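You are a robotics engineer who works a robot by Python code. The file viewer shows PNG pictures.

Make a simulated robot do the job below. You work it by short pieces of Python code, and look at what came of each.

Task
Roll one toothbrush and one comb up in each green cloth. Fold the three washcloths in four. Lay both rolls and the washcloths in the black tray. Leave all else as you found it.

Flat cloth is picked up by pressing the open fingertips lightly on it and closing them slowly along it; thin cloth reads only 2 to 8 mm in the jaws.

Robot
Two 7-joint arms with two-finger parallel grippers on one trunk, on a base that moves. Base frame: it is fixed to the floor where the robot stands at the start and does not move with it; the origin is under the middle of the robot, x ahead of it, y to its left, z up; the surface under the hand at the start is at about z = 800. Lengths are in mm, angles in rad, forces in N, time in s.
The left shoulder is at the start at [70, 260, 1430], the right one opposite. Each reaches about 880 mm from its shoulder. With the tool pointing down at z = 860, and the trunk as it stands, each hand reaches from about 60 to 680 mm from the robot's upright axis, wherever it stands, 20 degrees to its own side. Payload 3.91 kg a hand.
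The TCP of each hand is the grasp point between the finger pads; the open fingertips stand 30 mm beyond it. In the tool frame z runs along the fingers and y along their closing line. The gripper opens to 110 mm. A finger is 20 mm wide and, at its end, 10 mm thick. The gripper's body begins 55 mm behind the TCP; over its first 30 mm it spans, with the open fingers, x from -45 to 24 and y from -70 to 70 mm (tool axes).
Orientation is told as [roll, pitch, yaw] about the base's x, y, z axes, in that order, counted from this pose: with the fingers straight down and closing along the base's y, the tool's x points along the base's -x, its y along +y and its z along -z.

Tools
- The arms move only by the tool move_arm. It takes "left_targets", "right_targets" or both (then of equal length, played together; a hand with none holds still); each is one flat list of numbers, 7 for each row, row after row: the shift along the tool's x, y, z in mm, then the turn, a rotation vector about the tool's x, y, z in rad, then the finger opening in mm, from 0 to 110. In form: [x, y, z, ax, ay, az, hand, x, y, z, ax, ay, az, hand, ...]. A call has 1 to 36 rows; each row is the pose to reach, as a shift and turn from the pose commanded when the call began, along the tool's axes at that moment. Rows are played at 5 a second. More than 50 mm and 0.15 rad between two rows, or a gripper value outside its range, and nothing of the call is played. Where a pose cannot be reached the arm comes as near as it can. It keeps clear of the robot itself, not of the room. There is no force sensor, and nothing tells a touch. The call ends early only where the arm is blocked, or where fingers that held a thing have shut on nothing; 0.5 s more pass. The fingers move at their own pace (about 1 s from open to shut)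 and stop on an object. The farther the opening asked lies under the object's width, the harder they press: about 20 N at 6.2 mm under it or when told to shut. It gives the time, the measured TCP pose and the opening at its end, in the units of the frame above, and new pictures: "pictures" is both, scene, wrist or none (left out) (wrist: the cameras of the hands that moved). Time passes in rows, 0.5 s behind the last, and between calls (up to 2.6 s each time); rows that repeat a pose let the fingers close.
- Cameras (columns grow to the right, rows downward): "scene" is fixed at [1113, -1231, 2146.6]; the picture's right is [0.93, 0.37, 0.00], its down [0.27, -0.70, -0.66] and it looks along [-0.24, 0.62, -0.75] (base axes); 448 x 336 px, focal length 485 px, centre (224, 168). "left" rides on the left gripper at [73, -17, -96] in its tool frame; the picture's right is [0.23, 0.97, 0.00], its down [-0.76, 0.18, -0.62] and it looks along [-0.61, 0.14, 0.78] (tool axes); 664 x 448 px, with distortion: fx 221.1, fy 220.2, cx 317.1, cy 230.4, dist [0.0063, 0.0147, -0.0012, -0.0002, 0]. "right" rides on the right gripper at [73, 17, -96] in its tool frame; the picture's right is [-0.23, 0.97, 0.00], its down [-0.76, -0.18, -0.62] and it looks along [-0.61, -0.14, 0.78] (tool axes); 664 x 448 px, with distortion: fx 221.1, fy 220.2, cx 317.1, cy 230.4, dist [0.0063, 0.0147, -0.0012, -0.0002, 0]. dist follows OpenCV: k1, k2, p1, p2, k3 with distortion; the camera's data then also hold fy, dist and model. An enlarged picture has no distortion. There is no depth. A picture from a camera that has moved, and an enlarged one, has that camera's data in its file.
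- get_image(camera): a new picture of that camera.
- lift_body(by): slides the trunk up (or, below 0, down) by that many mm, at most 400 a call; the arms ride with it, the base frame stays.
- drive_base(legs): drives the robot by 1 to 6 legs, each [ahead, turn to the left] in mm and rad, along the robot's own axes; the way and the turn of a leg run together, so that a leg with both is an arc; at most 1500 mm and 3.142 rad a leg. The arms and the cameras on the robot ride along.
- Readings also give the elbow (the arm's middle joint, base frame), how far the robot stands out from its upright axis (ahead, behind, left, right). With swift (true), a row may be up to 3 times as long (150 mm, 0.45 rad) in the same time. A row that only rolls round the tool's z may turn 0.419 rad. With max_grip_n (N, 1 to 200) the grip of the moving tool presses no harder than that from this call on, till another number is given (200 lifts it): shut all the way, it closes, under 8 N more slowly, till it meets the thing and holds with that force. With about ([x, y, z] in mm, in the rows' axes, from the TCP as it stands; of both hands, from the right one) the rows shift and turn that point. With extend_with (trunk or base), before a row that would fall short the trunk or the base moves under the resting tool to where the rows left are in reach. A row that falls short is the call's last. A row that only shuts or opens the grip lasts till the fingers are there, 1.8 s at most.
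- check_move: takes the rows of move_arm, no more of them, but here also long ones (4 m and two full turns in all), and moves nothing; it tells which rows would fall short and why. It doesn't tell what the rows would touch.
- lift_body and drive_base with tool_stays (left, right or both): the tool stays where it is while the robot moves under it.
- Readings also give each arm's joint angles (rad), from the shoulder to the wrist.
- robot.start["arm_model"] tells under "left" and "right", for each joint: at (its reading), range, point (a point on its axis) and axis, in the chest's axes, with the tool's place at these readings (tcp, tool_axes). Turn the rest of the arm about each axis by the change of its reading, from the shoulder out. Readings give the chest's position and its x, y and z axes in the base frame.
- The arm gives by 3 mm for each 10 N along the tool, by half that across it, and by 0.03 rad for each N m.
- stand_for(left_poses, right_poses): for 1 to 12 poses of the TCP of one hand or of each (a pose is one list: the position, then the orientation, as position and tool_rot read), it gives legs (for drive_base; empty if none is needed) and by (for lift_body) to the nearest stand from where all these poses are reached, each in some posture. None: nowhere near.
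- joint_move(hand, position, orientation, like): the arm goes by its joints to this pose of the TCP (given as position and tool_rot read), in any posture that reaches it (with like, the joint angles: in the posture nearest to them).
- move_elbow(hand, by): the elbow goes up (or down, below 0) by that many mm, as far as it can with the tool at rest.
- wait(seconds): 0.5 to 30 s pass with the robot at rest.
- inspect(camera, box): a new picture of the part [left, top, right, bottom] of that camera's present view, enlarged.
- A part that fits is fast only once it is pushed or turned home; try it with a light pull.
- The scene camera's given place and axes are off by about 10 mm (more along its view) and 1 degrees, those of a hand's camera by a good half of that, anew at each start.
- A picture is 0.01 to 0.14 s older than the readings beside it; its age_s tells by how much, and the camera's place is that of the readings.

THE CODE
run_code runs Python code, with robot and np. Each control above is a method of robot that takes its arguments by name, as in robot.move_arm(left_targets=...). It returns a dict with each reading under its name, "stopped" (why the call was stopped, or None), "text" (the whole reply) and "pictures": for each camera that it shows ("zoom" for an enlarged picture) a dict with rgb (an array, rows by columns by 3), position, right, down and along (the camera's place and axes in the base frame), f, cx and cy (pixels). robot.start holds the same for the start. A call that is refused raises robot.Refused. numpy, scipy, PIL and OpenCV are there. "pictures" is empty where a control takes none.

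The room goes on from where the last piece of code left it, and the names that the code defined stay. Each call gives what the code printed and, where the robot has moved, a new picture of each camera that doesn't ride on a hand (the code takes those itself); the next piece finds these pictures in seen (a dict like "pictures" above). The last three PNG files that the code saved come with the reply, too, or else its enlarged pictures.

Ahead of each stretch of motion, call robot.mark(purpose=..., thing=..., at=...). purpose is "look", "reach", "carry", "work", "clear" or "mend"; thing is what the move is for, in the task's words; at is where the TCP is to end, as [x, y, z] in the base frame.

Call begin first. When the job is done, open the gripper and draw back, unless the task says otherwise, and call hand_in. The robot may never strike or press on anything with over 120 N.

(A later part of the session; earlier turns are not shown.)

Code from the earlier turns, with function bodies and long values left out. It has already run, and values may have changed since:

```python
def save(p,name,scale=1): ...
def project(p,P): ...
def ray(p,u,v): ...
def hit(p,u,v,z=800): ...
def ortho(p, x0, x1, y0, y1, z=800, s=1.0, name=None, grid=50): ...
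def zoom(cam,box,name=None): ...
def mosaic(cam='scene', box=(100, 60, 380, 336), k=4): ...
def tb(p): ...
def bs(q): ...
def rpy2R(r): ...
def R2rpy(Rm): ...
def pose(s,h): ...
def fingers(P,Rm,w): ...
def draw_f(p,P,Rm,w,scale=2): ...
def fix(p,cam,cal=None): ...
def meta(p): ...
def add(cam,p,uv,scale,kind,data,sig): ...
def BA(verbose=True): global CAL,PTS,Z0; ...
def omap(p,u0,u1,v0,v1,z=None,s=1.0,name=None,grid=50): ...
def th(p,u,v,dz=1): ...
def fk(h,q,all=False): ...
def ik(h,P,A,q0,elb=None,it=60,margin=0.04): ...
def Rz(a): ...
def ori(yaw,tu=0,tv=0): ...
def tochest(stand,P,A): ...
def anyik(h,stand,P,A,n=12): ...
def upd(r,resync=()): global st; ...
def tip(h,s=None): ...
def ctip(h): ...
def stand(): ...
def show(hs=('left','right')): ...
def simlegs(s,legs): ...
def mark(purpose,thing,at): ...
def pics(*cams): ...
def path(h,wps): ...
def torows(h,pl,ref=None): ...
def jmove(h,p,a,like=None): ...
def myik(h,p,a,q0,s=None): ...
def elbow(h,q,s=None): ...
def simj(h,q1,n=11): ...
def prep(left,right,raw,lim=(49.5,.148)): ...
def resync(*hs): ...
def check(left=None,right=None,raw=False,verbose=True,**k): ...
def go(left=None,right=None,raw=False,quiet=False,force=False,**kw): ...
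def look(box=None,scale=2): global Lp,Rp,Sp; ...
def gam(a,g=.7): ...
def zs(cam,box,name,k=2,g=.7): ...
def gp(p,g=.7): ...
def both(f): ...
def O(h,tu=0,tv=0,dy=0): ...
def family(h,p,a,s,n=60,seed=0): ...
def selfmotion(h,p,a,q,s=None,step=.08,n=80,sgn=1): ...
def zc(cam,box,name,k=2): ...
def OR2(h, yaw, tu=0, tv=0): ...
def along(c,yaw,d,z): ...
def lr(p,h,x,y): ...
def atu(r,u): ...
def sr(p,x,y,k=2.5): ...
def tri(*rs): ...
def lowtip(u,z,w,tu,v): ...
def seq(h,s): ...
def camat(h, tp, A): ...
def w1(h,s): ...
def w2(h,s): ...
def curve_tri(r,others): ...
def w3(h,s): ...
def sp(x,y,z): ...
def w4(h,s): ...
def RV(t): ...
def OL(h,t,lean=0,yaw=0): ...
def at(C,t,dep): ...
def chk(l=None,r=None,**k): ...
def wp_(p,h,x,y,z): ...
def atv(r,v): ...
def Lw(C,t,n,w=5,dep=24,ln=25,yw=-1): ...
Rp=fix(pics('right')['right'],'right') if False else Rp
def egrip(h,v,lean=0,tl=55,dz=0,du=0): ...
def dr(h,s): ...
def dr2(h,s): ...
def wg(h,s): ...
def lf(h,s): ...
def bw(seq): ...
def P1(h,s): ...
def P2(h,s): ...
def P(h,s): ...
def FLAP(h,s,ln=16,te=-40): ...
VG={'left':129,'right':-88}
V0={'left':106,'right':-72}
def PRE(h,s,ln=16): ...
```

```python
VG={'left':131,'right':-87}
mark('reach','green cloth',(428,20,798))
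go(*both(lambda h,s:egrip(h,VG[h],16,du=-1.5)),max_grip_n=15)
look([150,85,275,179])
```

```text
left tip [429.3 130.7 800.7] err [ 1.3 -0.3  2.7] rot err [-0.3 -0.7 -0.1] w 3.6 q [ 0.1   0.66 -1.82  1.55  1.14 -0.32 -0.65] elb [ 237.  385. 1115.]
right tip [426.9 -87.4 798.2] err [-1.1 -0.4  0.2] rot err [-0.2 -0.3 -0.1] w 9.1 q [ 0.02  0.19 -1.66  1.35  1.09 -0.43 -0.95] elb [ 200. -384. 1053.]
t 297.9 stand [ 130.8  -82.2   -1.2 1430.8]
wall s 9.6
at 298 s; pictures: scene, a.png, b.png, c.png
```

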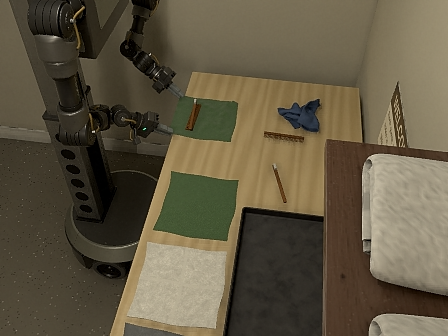

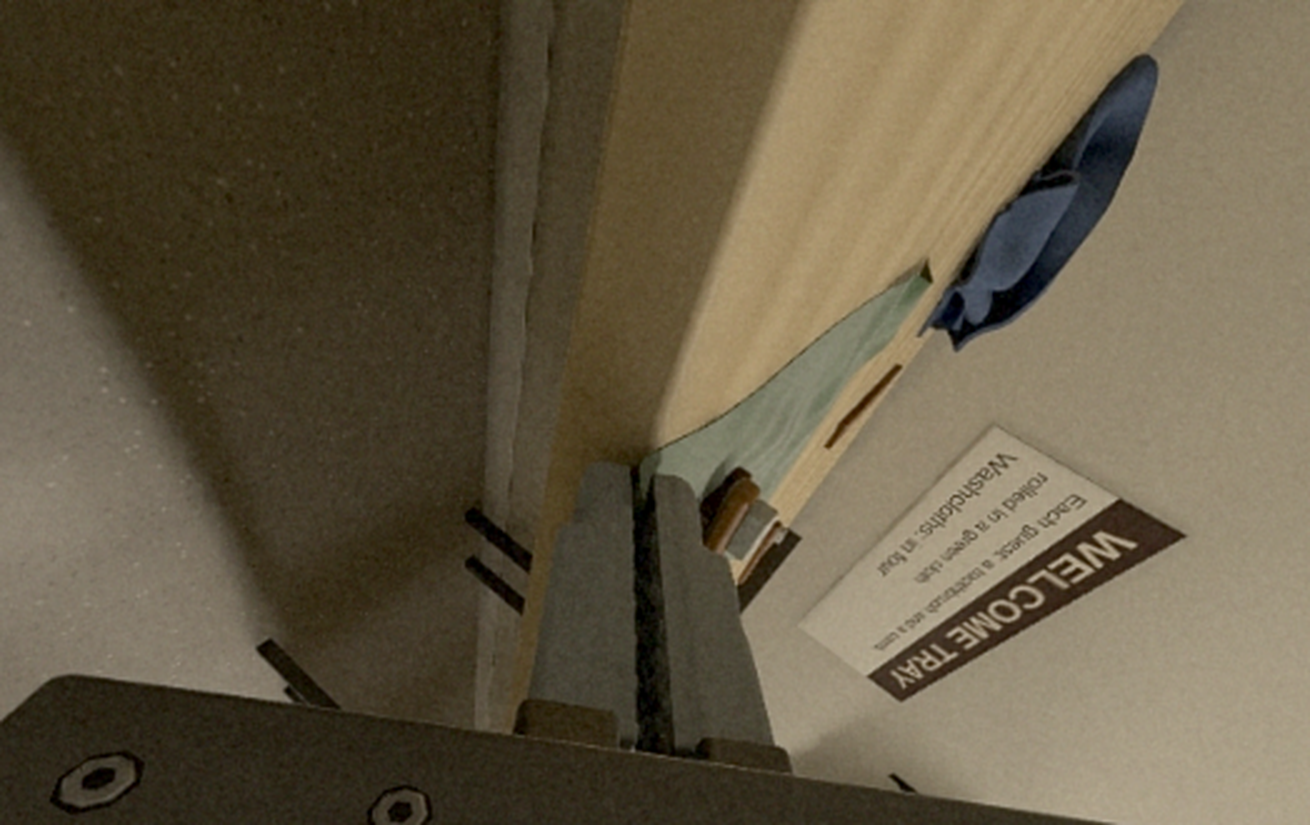

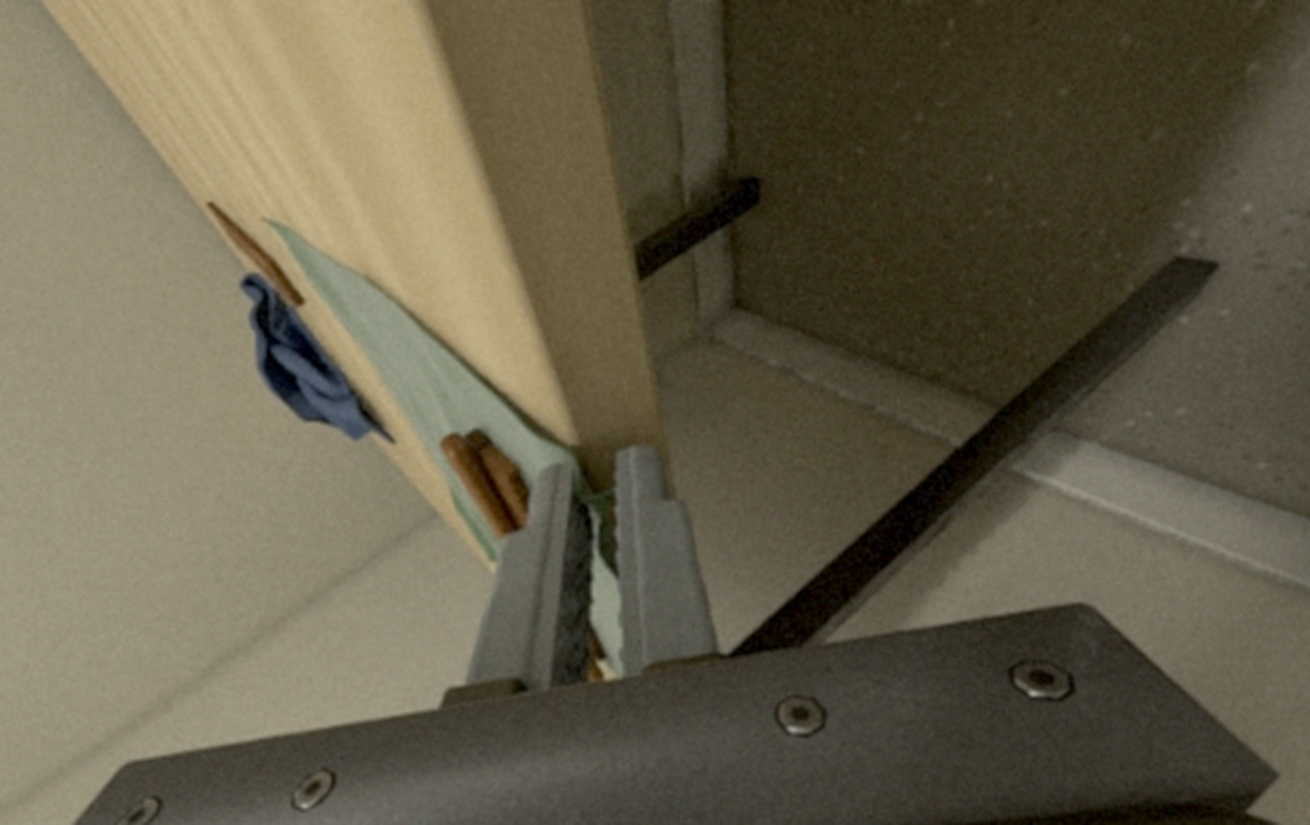

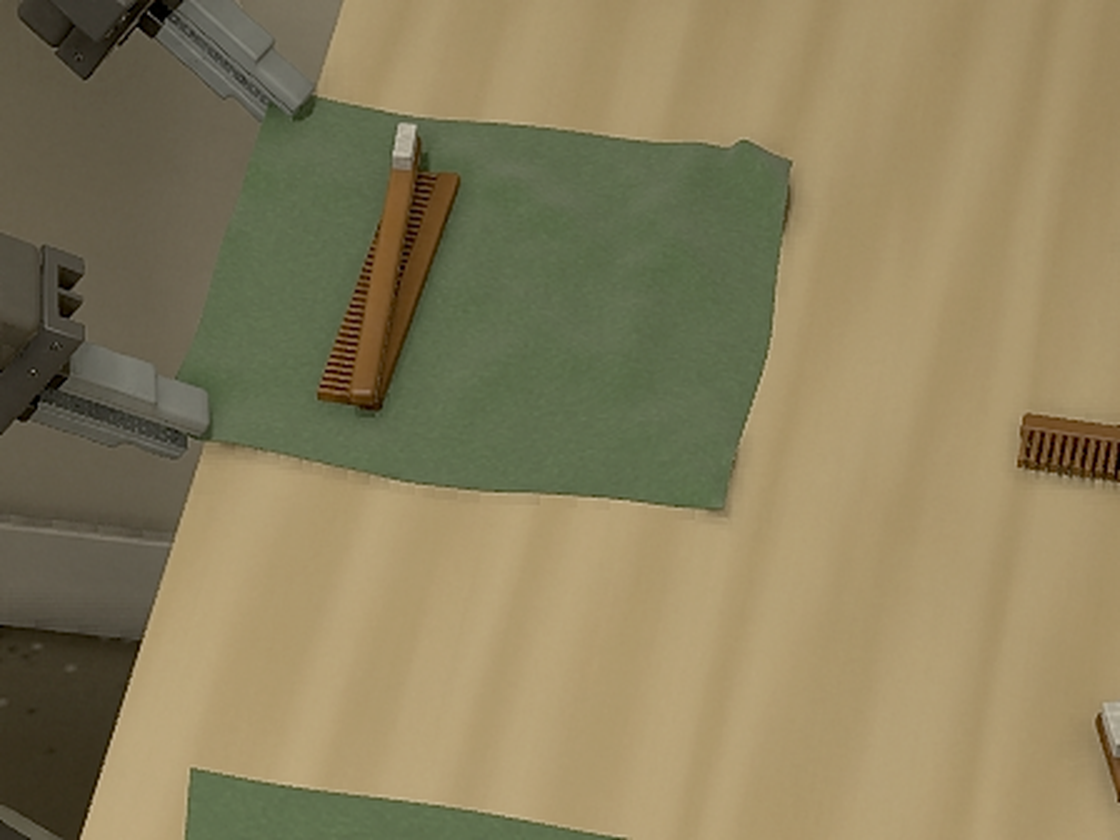

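```python
zc('right',[280,160,350,240],'b.png',1.6); zc('left',[295,160,365,240],'a.png',1.6)
print('comb',sp(318,395,807),sp(382,402,809.5),sp(460,176,809.5))
```

```text
comb [480.1 -69.8 807. ] [509.9 -72.5 809.5] [517.7  84.4 809.5]
at 298 s; pictures: b.png, a.png
```

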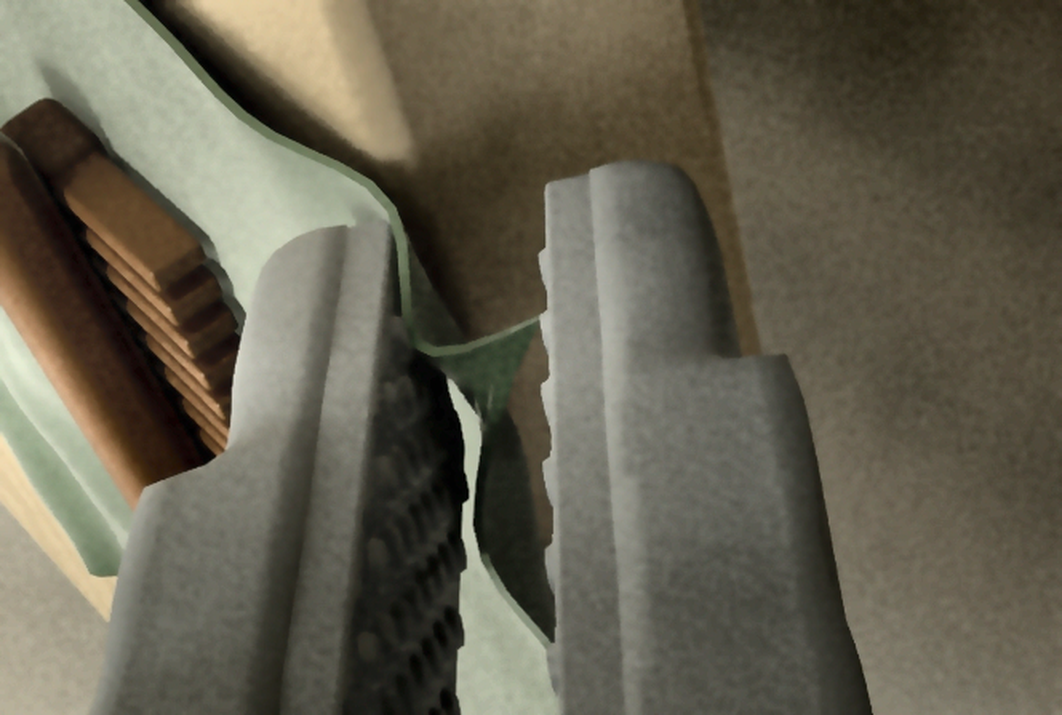

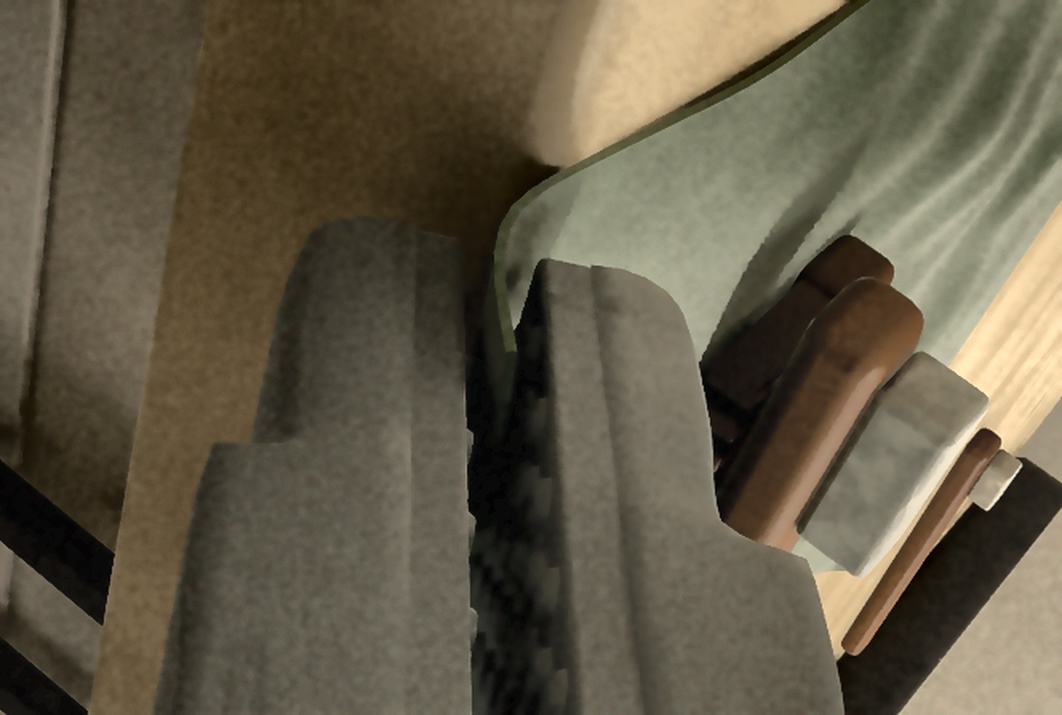

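```python
DU={'left':1,'right':-5}
def FLAP(h,s,ln=16,te=-40):
    v=VG[h]; out=[]
    for u,z,t,n,k in [(431,806,55,2,0),(436,818,49,1,.3),(449,837,34,2,.6),(469,848,14,3,1),(490,845,-8,3,1),(505,834,-28,3,1),(511,824,te,2,1)]:
        out.append(((u+k*DU[h],v,z),OL(h,t,ln),0,n))
    return out
mark('work','green cloth',(509,20,824))
go(*both(FLAP))
look([150,85,275,179])
```

```text
left tip [512.2 130.5 823.4] err [ 0.2 -0.5 -0.6] rot err [-0.4 -0.  -0.1] w 1.8 q [ 1.    0.23 -2.02  0.65 -1.24  0.67  0.53] elb [ 516.  229. 1217.]
right tip [506.3 -86.4 823.8] err [ 0.3  0.6 -0.2] rot err [-0.1 -0.2 -0.1] w 8.8 q [ 0.98 -0.29 -2.41  0.38 -0.94  1.    1.01] elb [ 482. -223. 1212.]
t 303.7 stand [ 131.9  -81.7   -1.2 1430.9]
wall s 41.3
at 304 s; pictures: scene, a.png, b.png, c.png
```

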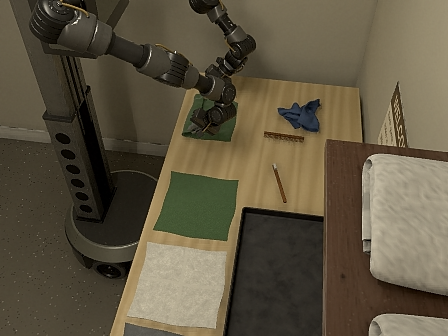

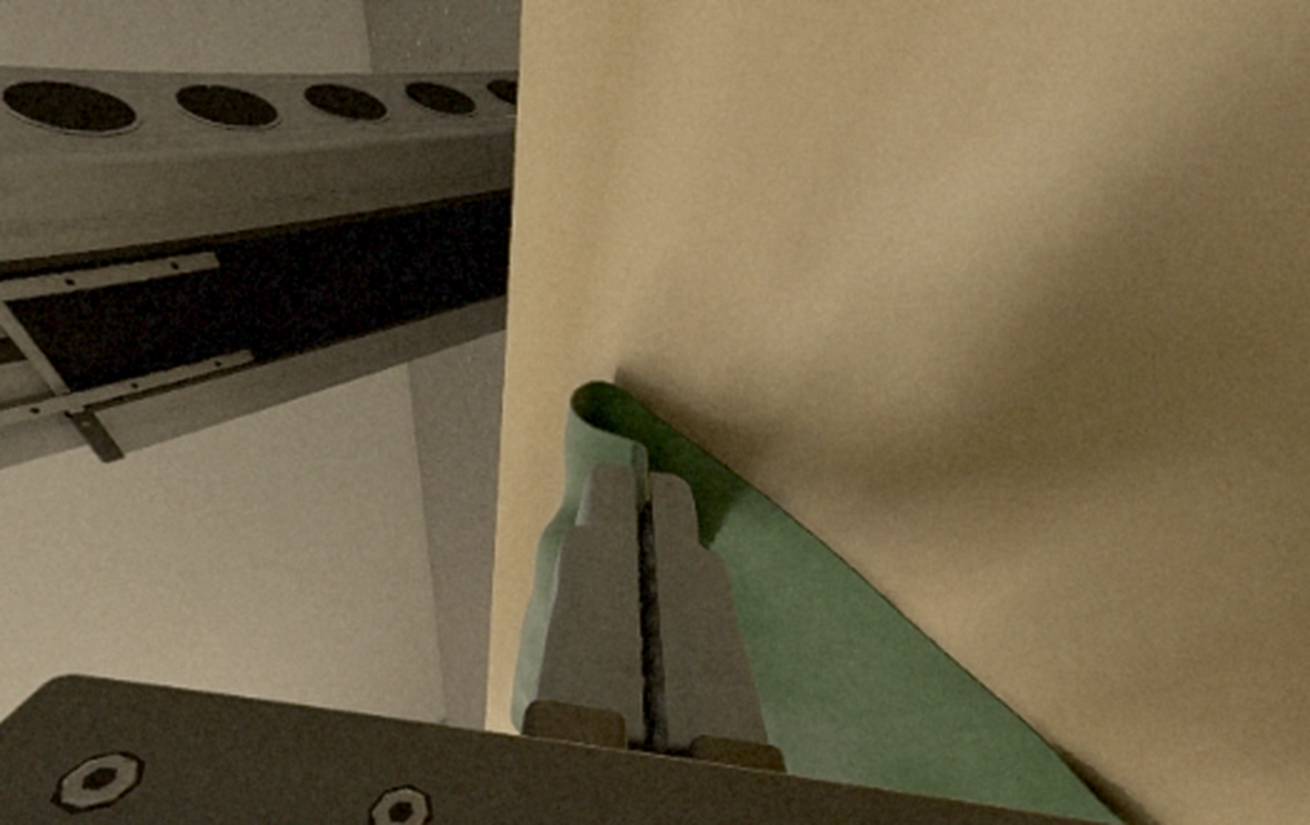

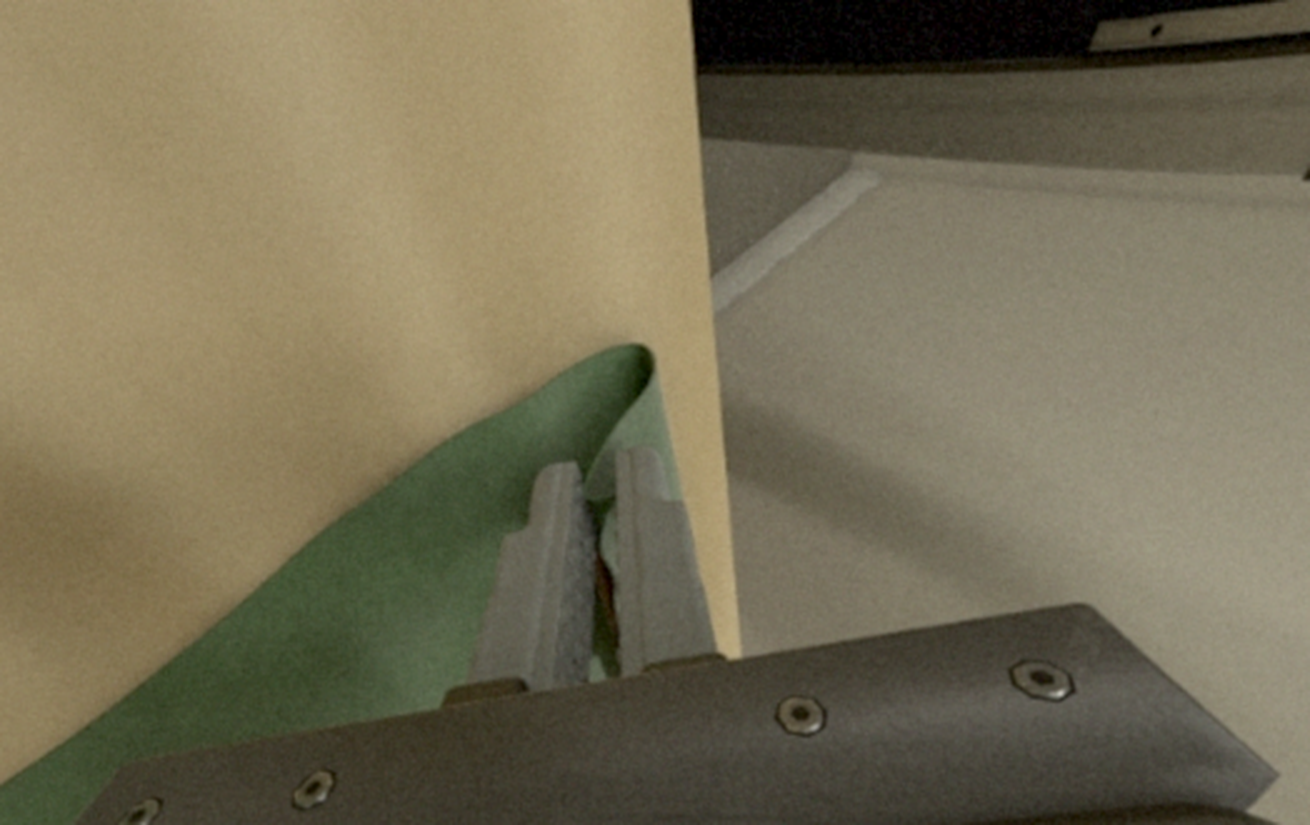

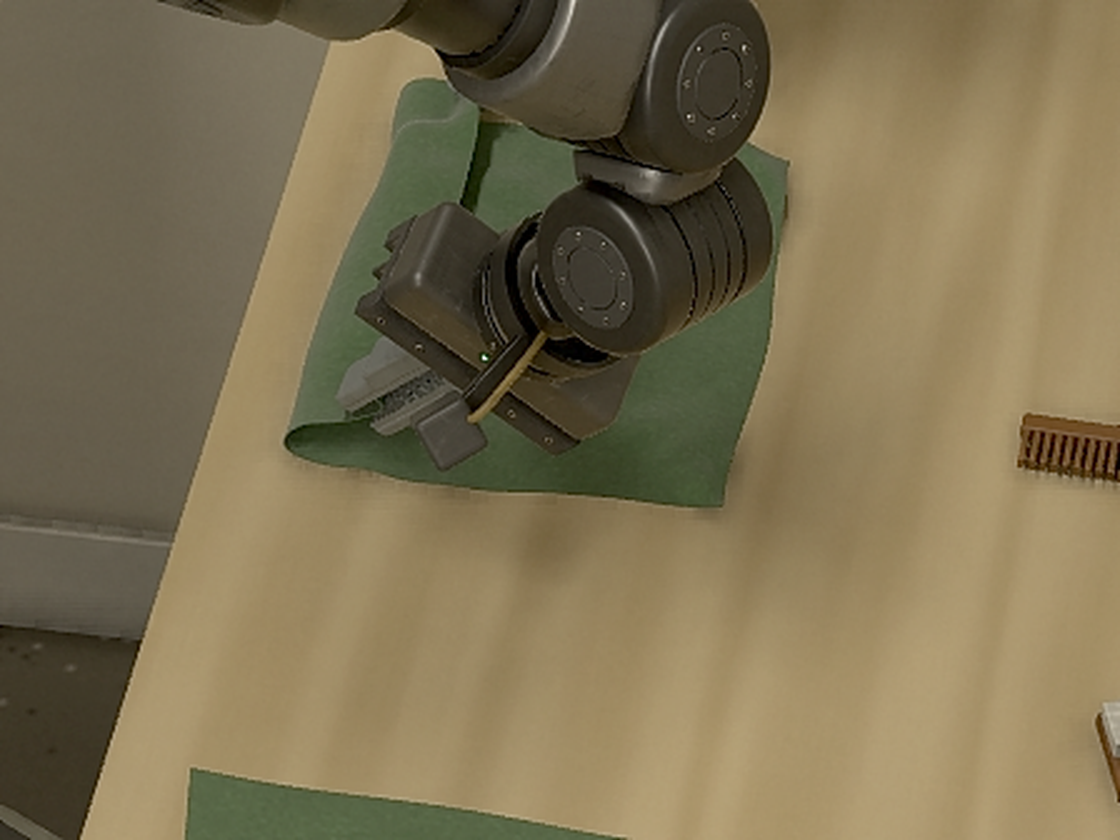

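```python
def REL(h,s):
    v=VG[h]; d=DU[h]; w=15 if h=='left' else 19
    return [((511+d,v,824),OL(h,-40,16),w,2),((518+d,v,826),OL(h,-40,16),w,1),((538+d,v,833),OL(h,-35,16),w,2),((590,v-s*5,848),OL(h,-15,16),30,3),((636,v-s*10,835),OL(h,0,16),38,3)]
print(chk(*both(REL)))
mark('clear','green cloth',(636,20,835))
go(*both(REL))
look([150,85,275,179])
```

```text
(True, '11 rows: every row is in reach')
left tip [636.  120.  834.8] err [-0.  -1.  -0.2] rot err [-0.2  0.  -0.1] w 38.5 q [ 1.03  0.54 -1.76  1.28 -0.8  -0.08  0.67] elb [ 500.  340. 1252.]
right tip [635.9 -76.6 834.9] err [-0.1  0.4 -0.1] rot err [-0.   0.1  0.1] w 38.0 q [ 1.1   0.   -1.95  0.99 -0.78 -0.04  0.97] elb [ 528. -322. 1248.]
t 306.9 stand [ 131.7  -82.    -1.2 1430.3]
wall s 12.0
at 307 s; pictures: scene, a.png, b.png, c.png
```

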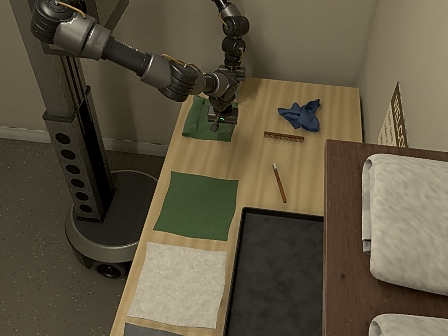

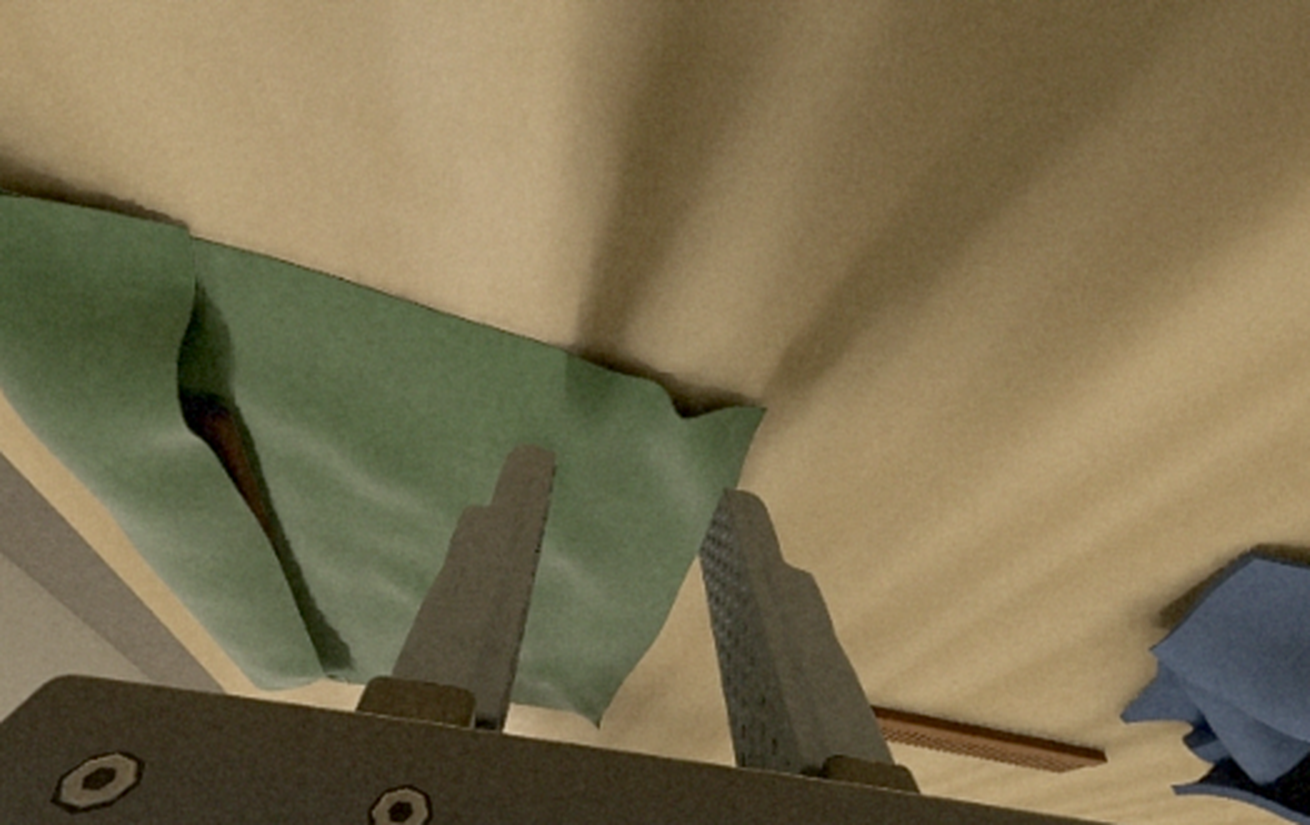

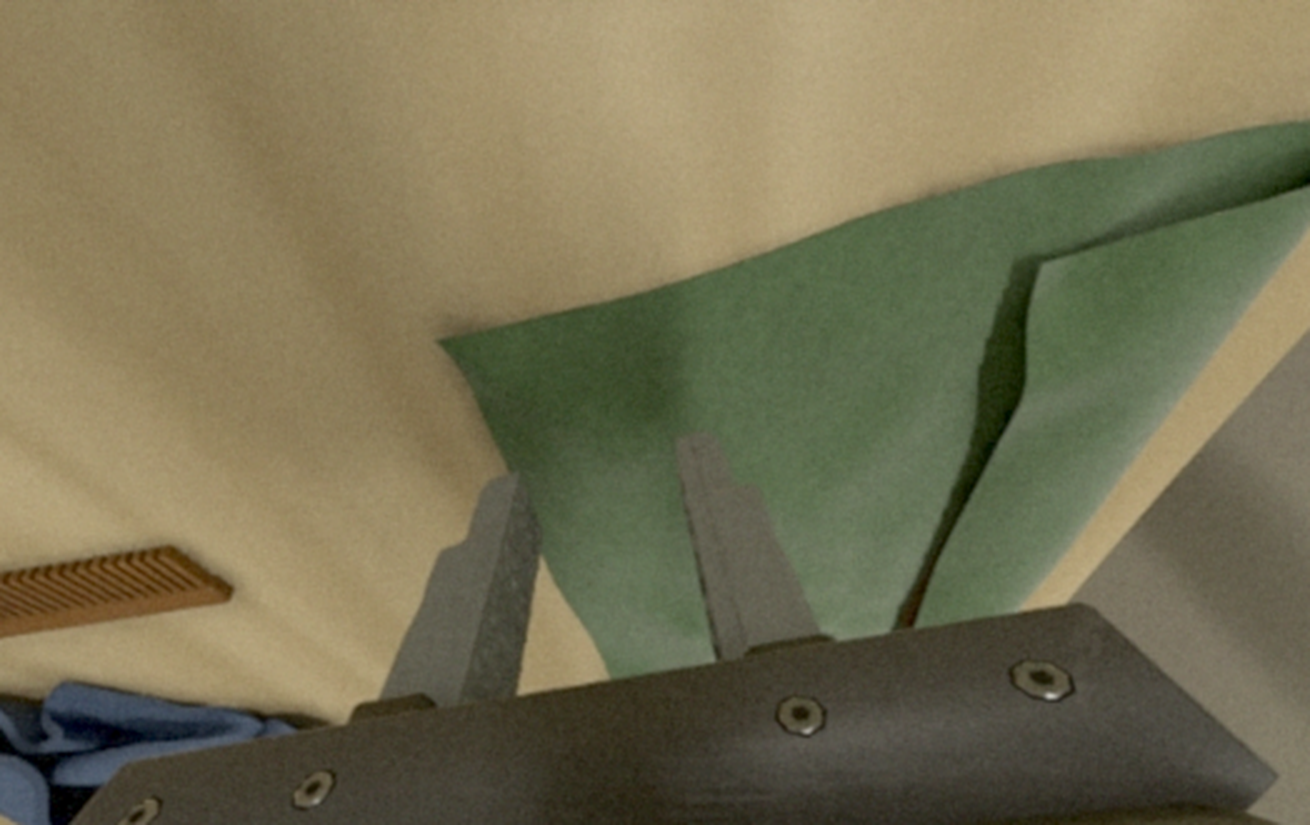

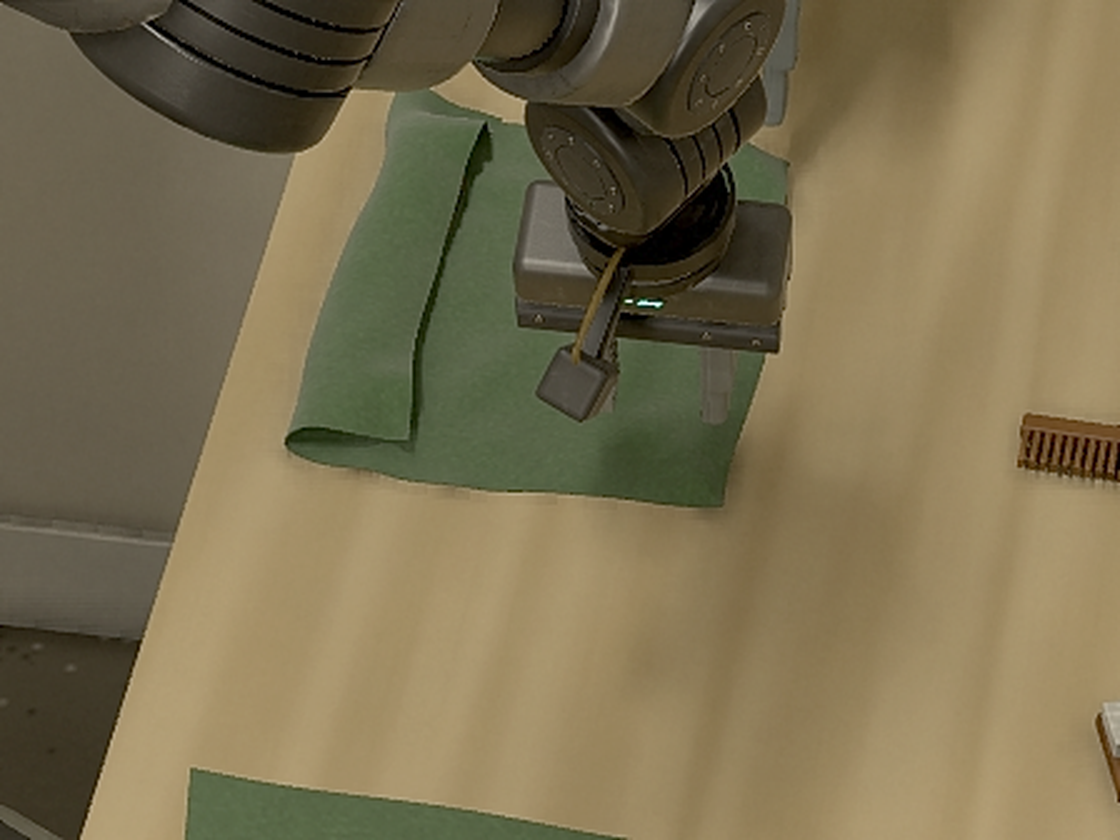

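```python
print('far L',wp_(Lp,'left',766,408,803),wp_(Lp,'left',720,520,801),wp_(Lp,'left',660,635,801),'left edge',wp_(Lp,'left',570,352,801),wp_(Lp,'left',650,380,801),wp_(Lp,'left',400,295,801))
print('far R',wp_(Rp,'right',438,341,801),wp_(Rp,'right',510,460,801),wp_(Rp,'right',570,605,801),'right edge',wp_(Rp,'right',680,282,801))
print('A corner R',tri(lr(Rp,'right',1040,264),sr(Sp,409,440),lr(Lp,'left',325,676)))
print('A corner L',wp_(Lp,'left',188,227,805),'comb front-left',wp_(Lp,'left',226,403,809.5))
print('fold R',sp(285,443,807))
```

```text
far L [666.6 134.5 803. ] [671.7  87.7 801. ] [673.6   7.1 801. ] left edge [613.9 135.8 801. ] [635.3 133.3 801. ] [572.9 139.8 801. ]
far R [ 670.  -106.9  801. ] [667.1 -64.6 801. ] [672.7  21.3 801. ] right edge [ 607.4 -105.9  801. ]
A corner R (array([519.3, -86.9, 804. ]), [2.5, 5.5, 7.8])
A corner L [531.9 145.2 805. ] comb front-left [526.3 101.9 809.5]
fold R [ 471.6 -102.3  807. ]
at 307 s; pictures: none, as the robot has not moved
```

```python
VP={'left':114,'right':-86}
def PIN(h,s,ln=9):
    v=VP[h]; A=OL(h,0,ln); u=644; z=801.0
    return [((u,v,812),A,36,2),((u,v,z),A,36,2),((u,v,z),A,8,5),((u,v,z+.5),A,0,2),((u,v,z+.5),A,0,1)]
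def FLB(h,s):
    v=VP[h]
    return [((u,v,z),OL(h,t,ln),0,n) for u,z,t,ln,n in [(643,812,0,9,2),(632,845,-8,12,2),(600,882,-5,16,3),(545,900,10,16,3),(495,880,32,16,3),(470,845,46,16,3),(462,826,52,16,2)]]
print(chk(*both(lambda h,s:PIN(h,s)+FLB(h,s))))
mark('reach','green cloth',(644,14,801))
go(*both(PIN),max_grip_n=15)
look([150,85,275,179])
```

```text
(True, '30 rows: every row is in reach')
left tip [643.5 113.3 802.5] err [-0.5 -0.7  1. ] rot err [ 0.  -0.1  0. ] w 2.1 q [ 1.02  0.41 -1.8   1.12 -0.83 -0.14  0.68] elb [ 511.  293. 1235.]
right tip [643.4 -85.3 802.9] err [-0.6  0.7  1.4] rot err [-0.1 -0.2  0.3] w 2.1 q [ 1.05 -0.14 -2.02  0.71 -0.82  0.01  0.91] elb [ 512. -269. 1234.]
t 310.4 stand [ 131.   -81.7   -1.2 1430.2]
wall s 15.3
at 310 s; pictures: scene, a.png, b.png, c.png
```

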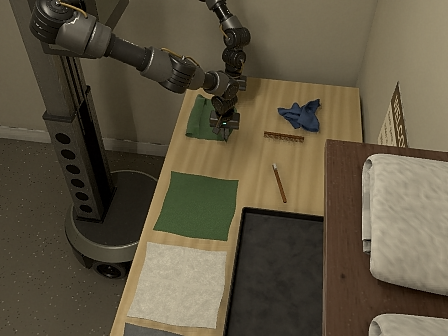

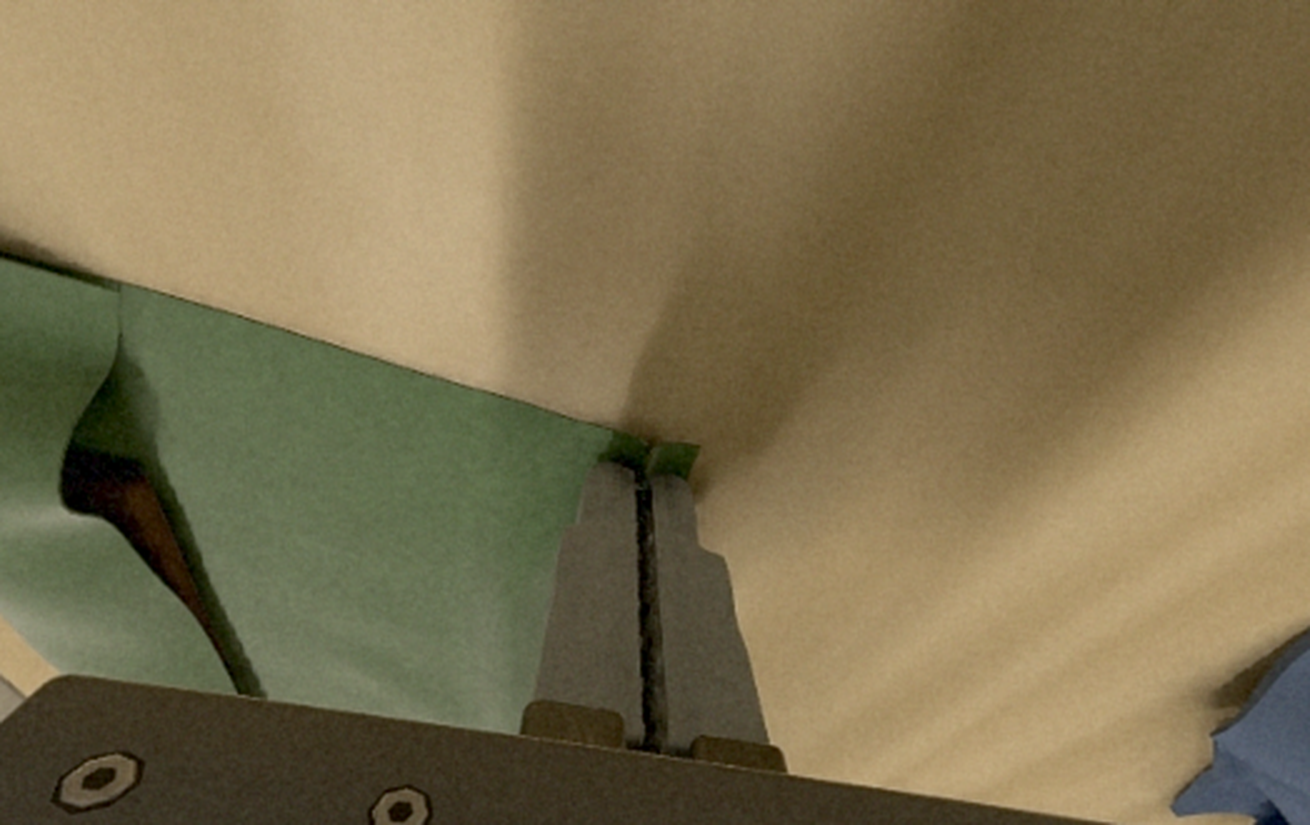

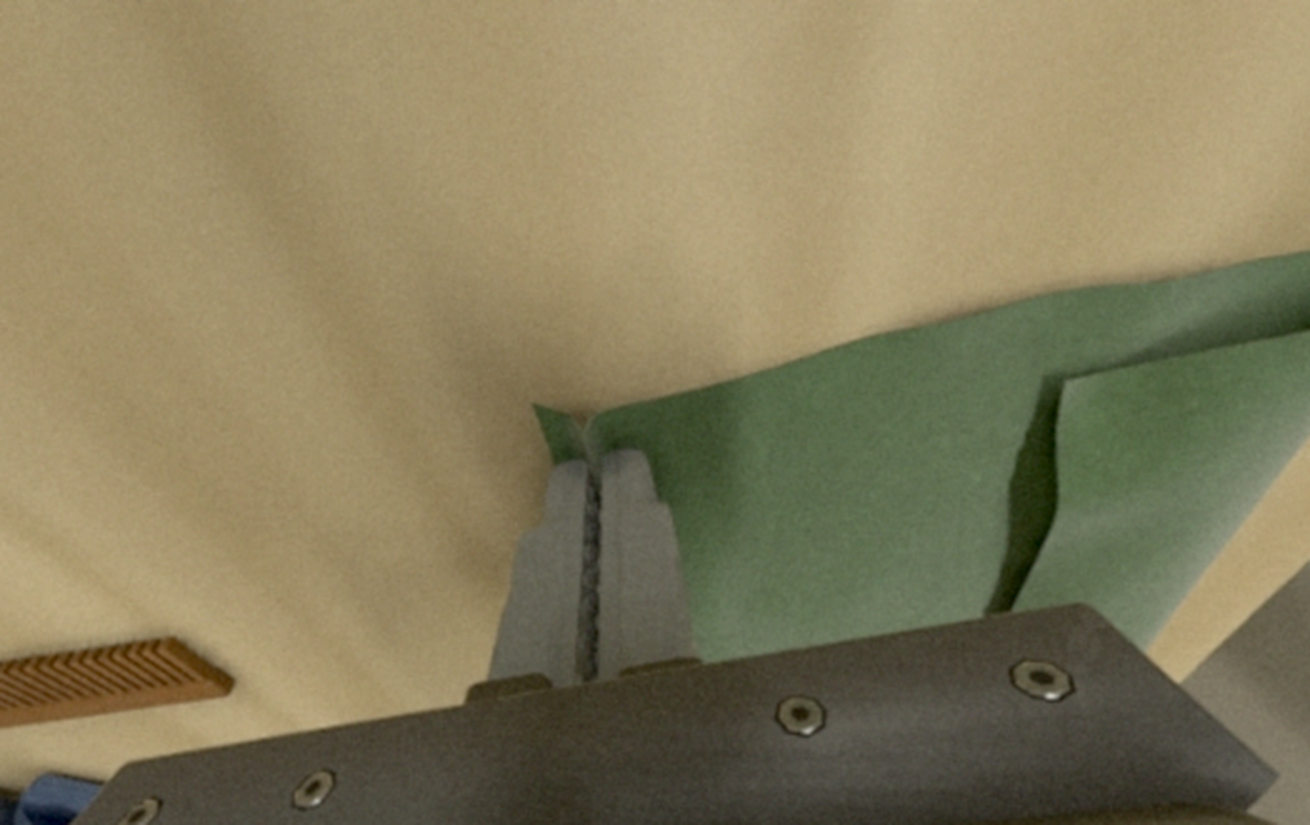

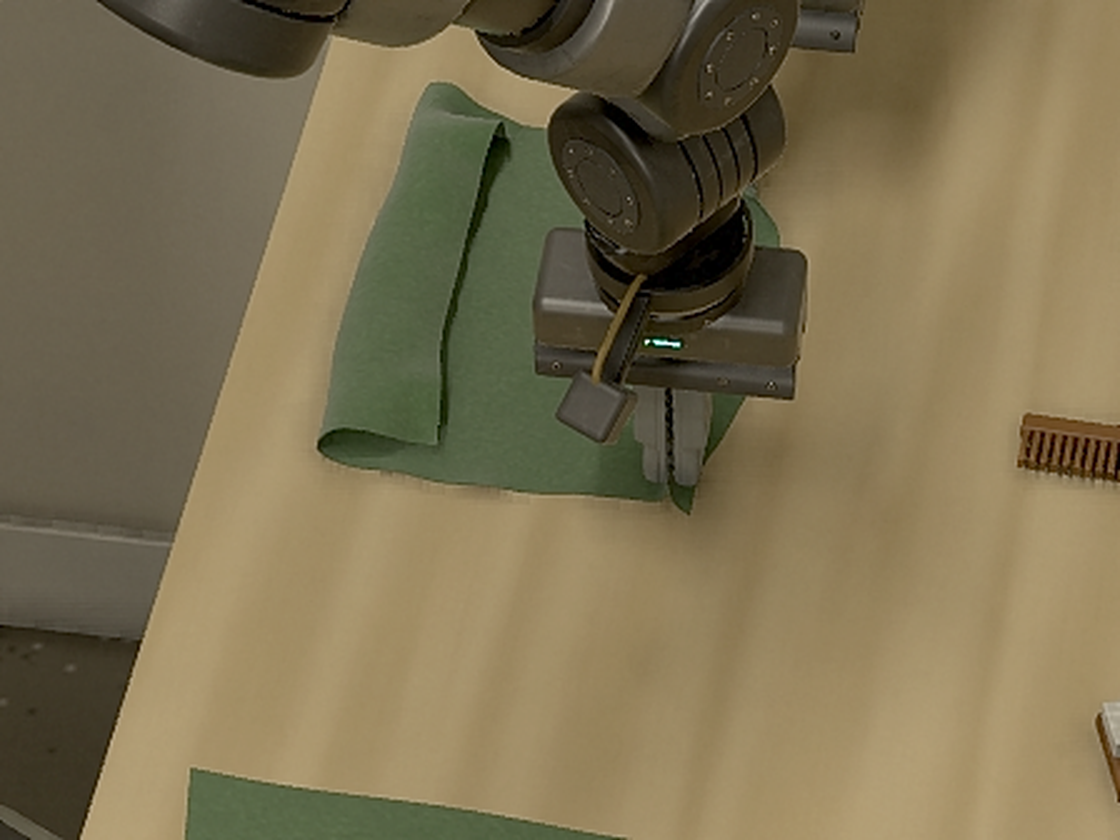

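```python
DB={'left':5,'right':-5}
def FLB(h,s):
    v=VP[h]
    return [((u+k*DB[h],v,z),OL(h,t,ln),0,n) for u,z,t,ln,n,k in [(643,812,3,9,2,0),(632,845,14,12,2,0),(600,882,28,16,3,0),(545,901,42,16,3,.3),(495,882,50,16,3,.7),(471,848,52,16,3,1),(464,826,52,16,2,1)]]
print(chk(*both(FLB)))
mark('work','green cloth',(464,14,826))
go(*both(FLB))
look([150,85,275,179])
```

```text
(True, '18 rows: every row is in reach')
left tip [468.5 114.  825.6] err [-0.5  0.  -0.4] rot err [-0.  -0.  -0.1] w 2.1 q [ 0.32  0.67 -2.    1.7   1.15 -0.54 -0.63] elb [ 299.  389. 1130.]
right tip [458.2 -85.7 826.1] err [-0.8  0.3  0.1] rot err [ 0.2 -0.1  0.2] w 2.1 q [ 0.17  0.23 -1.78  1.51  1.12 -0.65 -0.93] elb [ 253. -400. 1060.]
t 316.9 stand [ 131.4  -81.6   -1.2 1431. ]
wall s 41.0
at 317 s; pictures: scene, a.png, b.png, c.png
```

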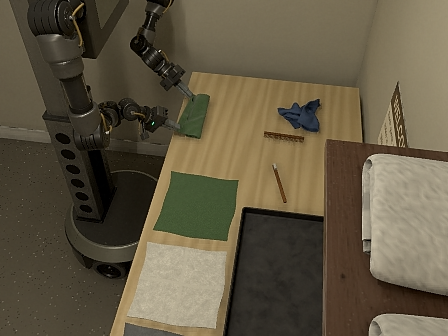

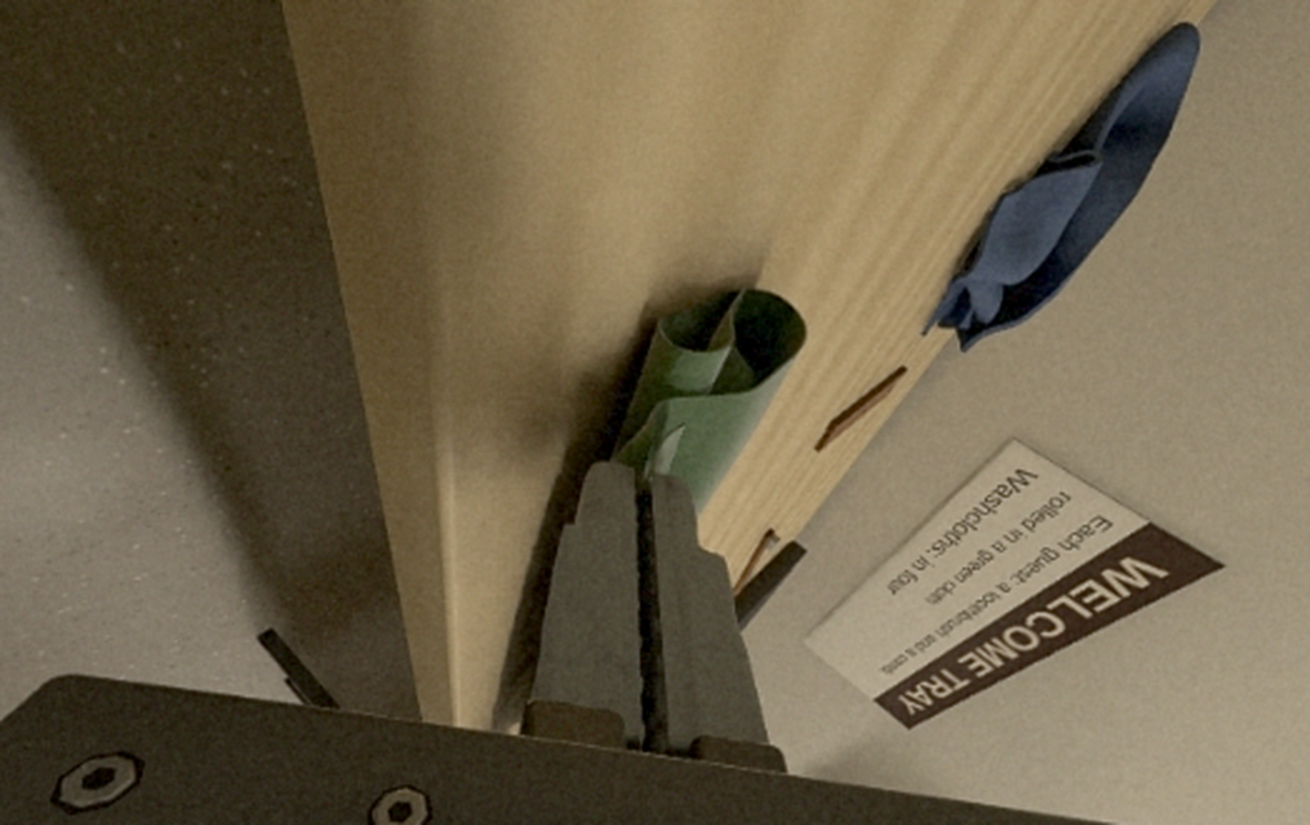

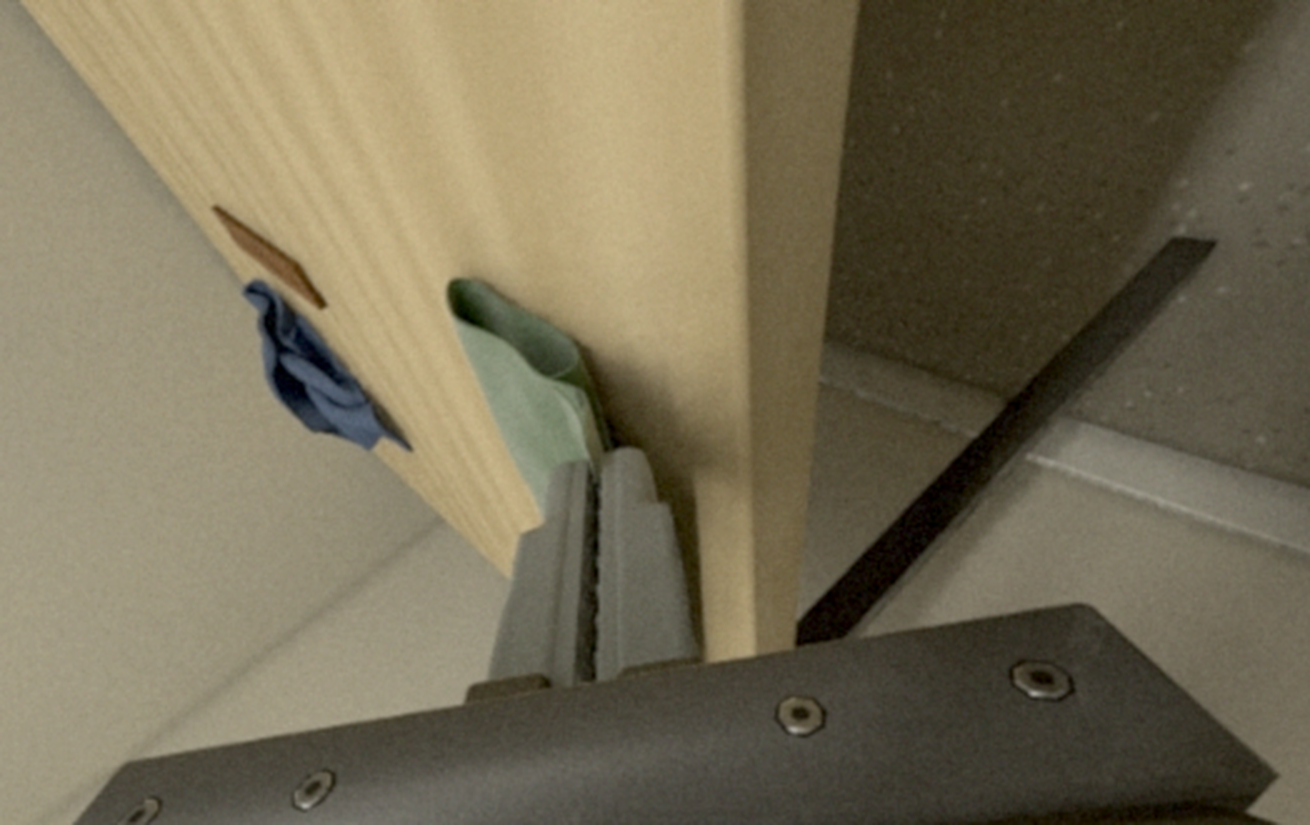

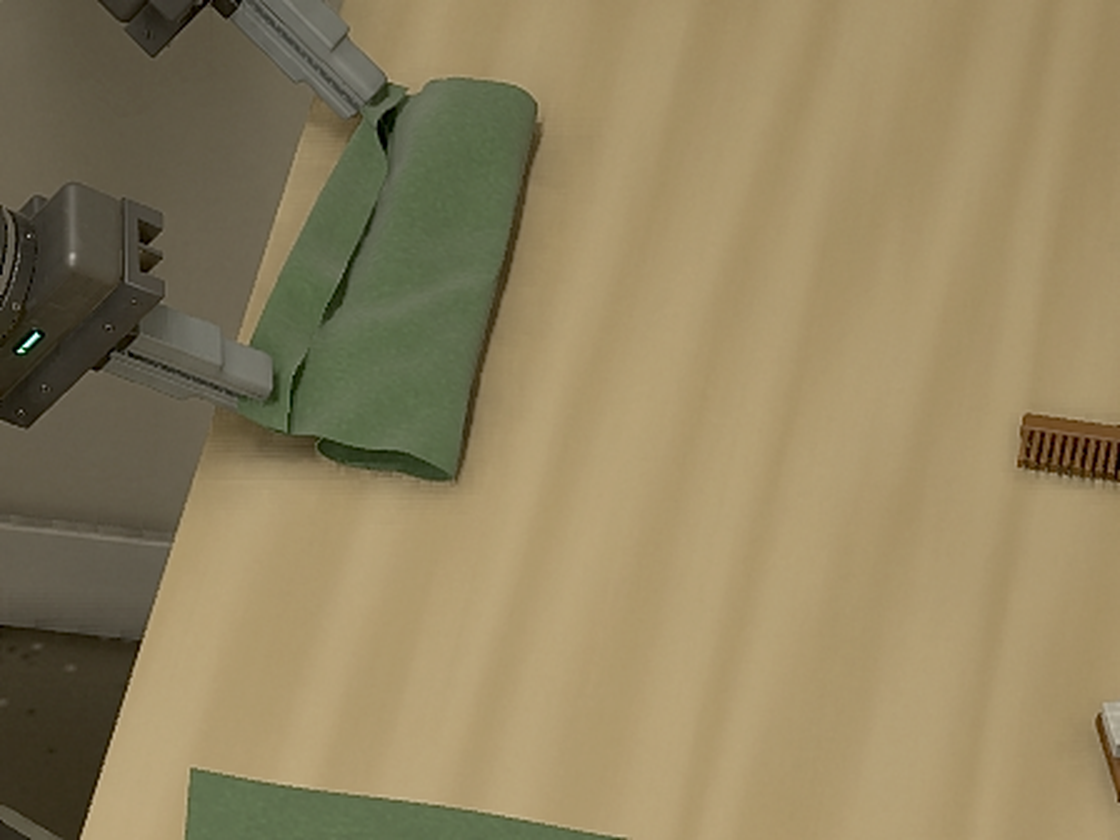

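```python
def REL2(h,s):
    v=VP[h]; d=DB[h]
    return [((467+d,v,831),OL(h,52,16),22,2),((460+d,v,834),OL(h,52,16),26,1),((436+d,v,846),OL(h,48,16),30,2),((445,v-s*10,880),OL(h,32,16),50,2),((485,v-s*30,885),OL(h,12,16),70,3)]
print(chk(*both(REL2)))
mark('clear','green cloth',(485,14,885))
go(*both(REL2))
look([150,85,275,179])
```

```text
(True, '11 rows: every row is in reach')
left tip [485.2  83.7 884.7] err [ 0.2 -0.3 -0.3] rot err [-0.2 -0.2 -0. ] w 70.2 q [ 1.04  0.7  -2.04  2.05 -0.5  -0.76  0.88] elb [ 468.  395. 1262.]
right tip [485.4 -56.  884.5] err [ 0.4  0.  -0.5] rot err [-0.1  0.1 -0.1] w 70.5 q [-0.08 -0.07 -0.65  1.81 -0.06 -1.46 -0.93] elb [ 192. -298. 1053.]
t 320.5 stand [ 131.1  -82.    -1.2 1430.1]
wall s 13.0
at 320 s; pictures: scene, a.png, b.png, c.png
```

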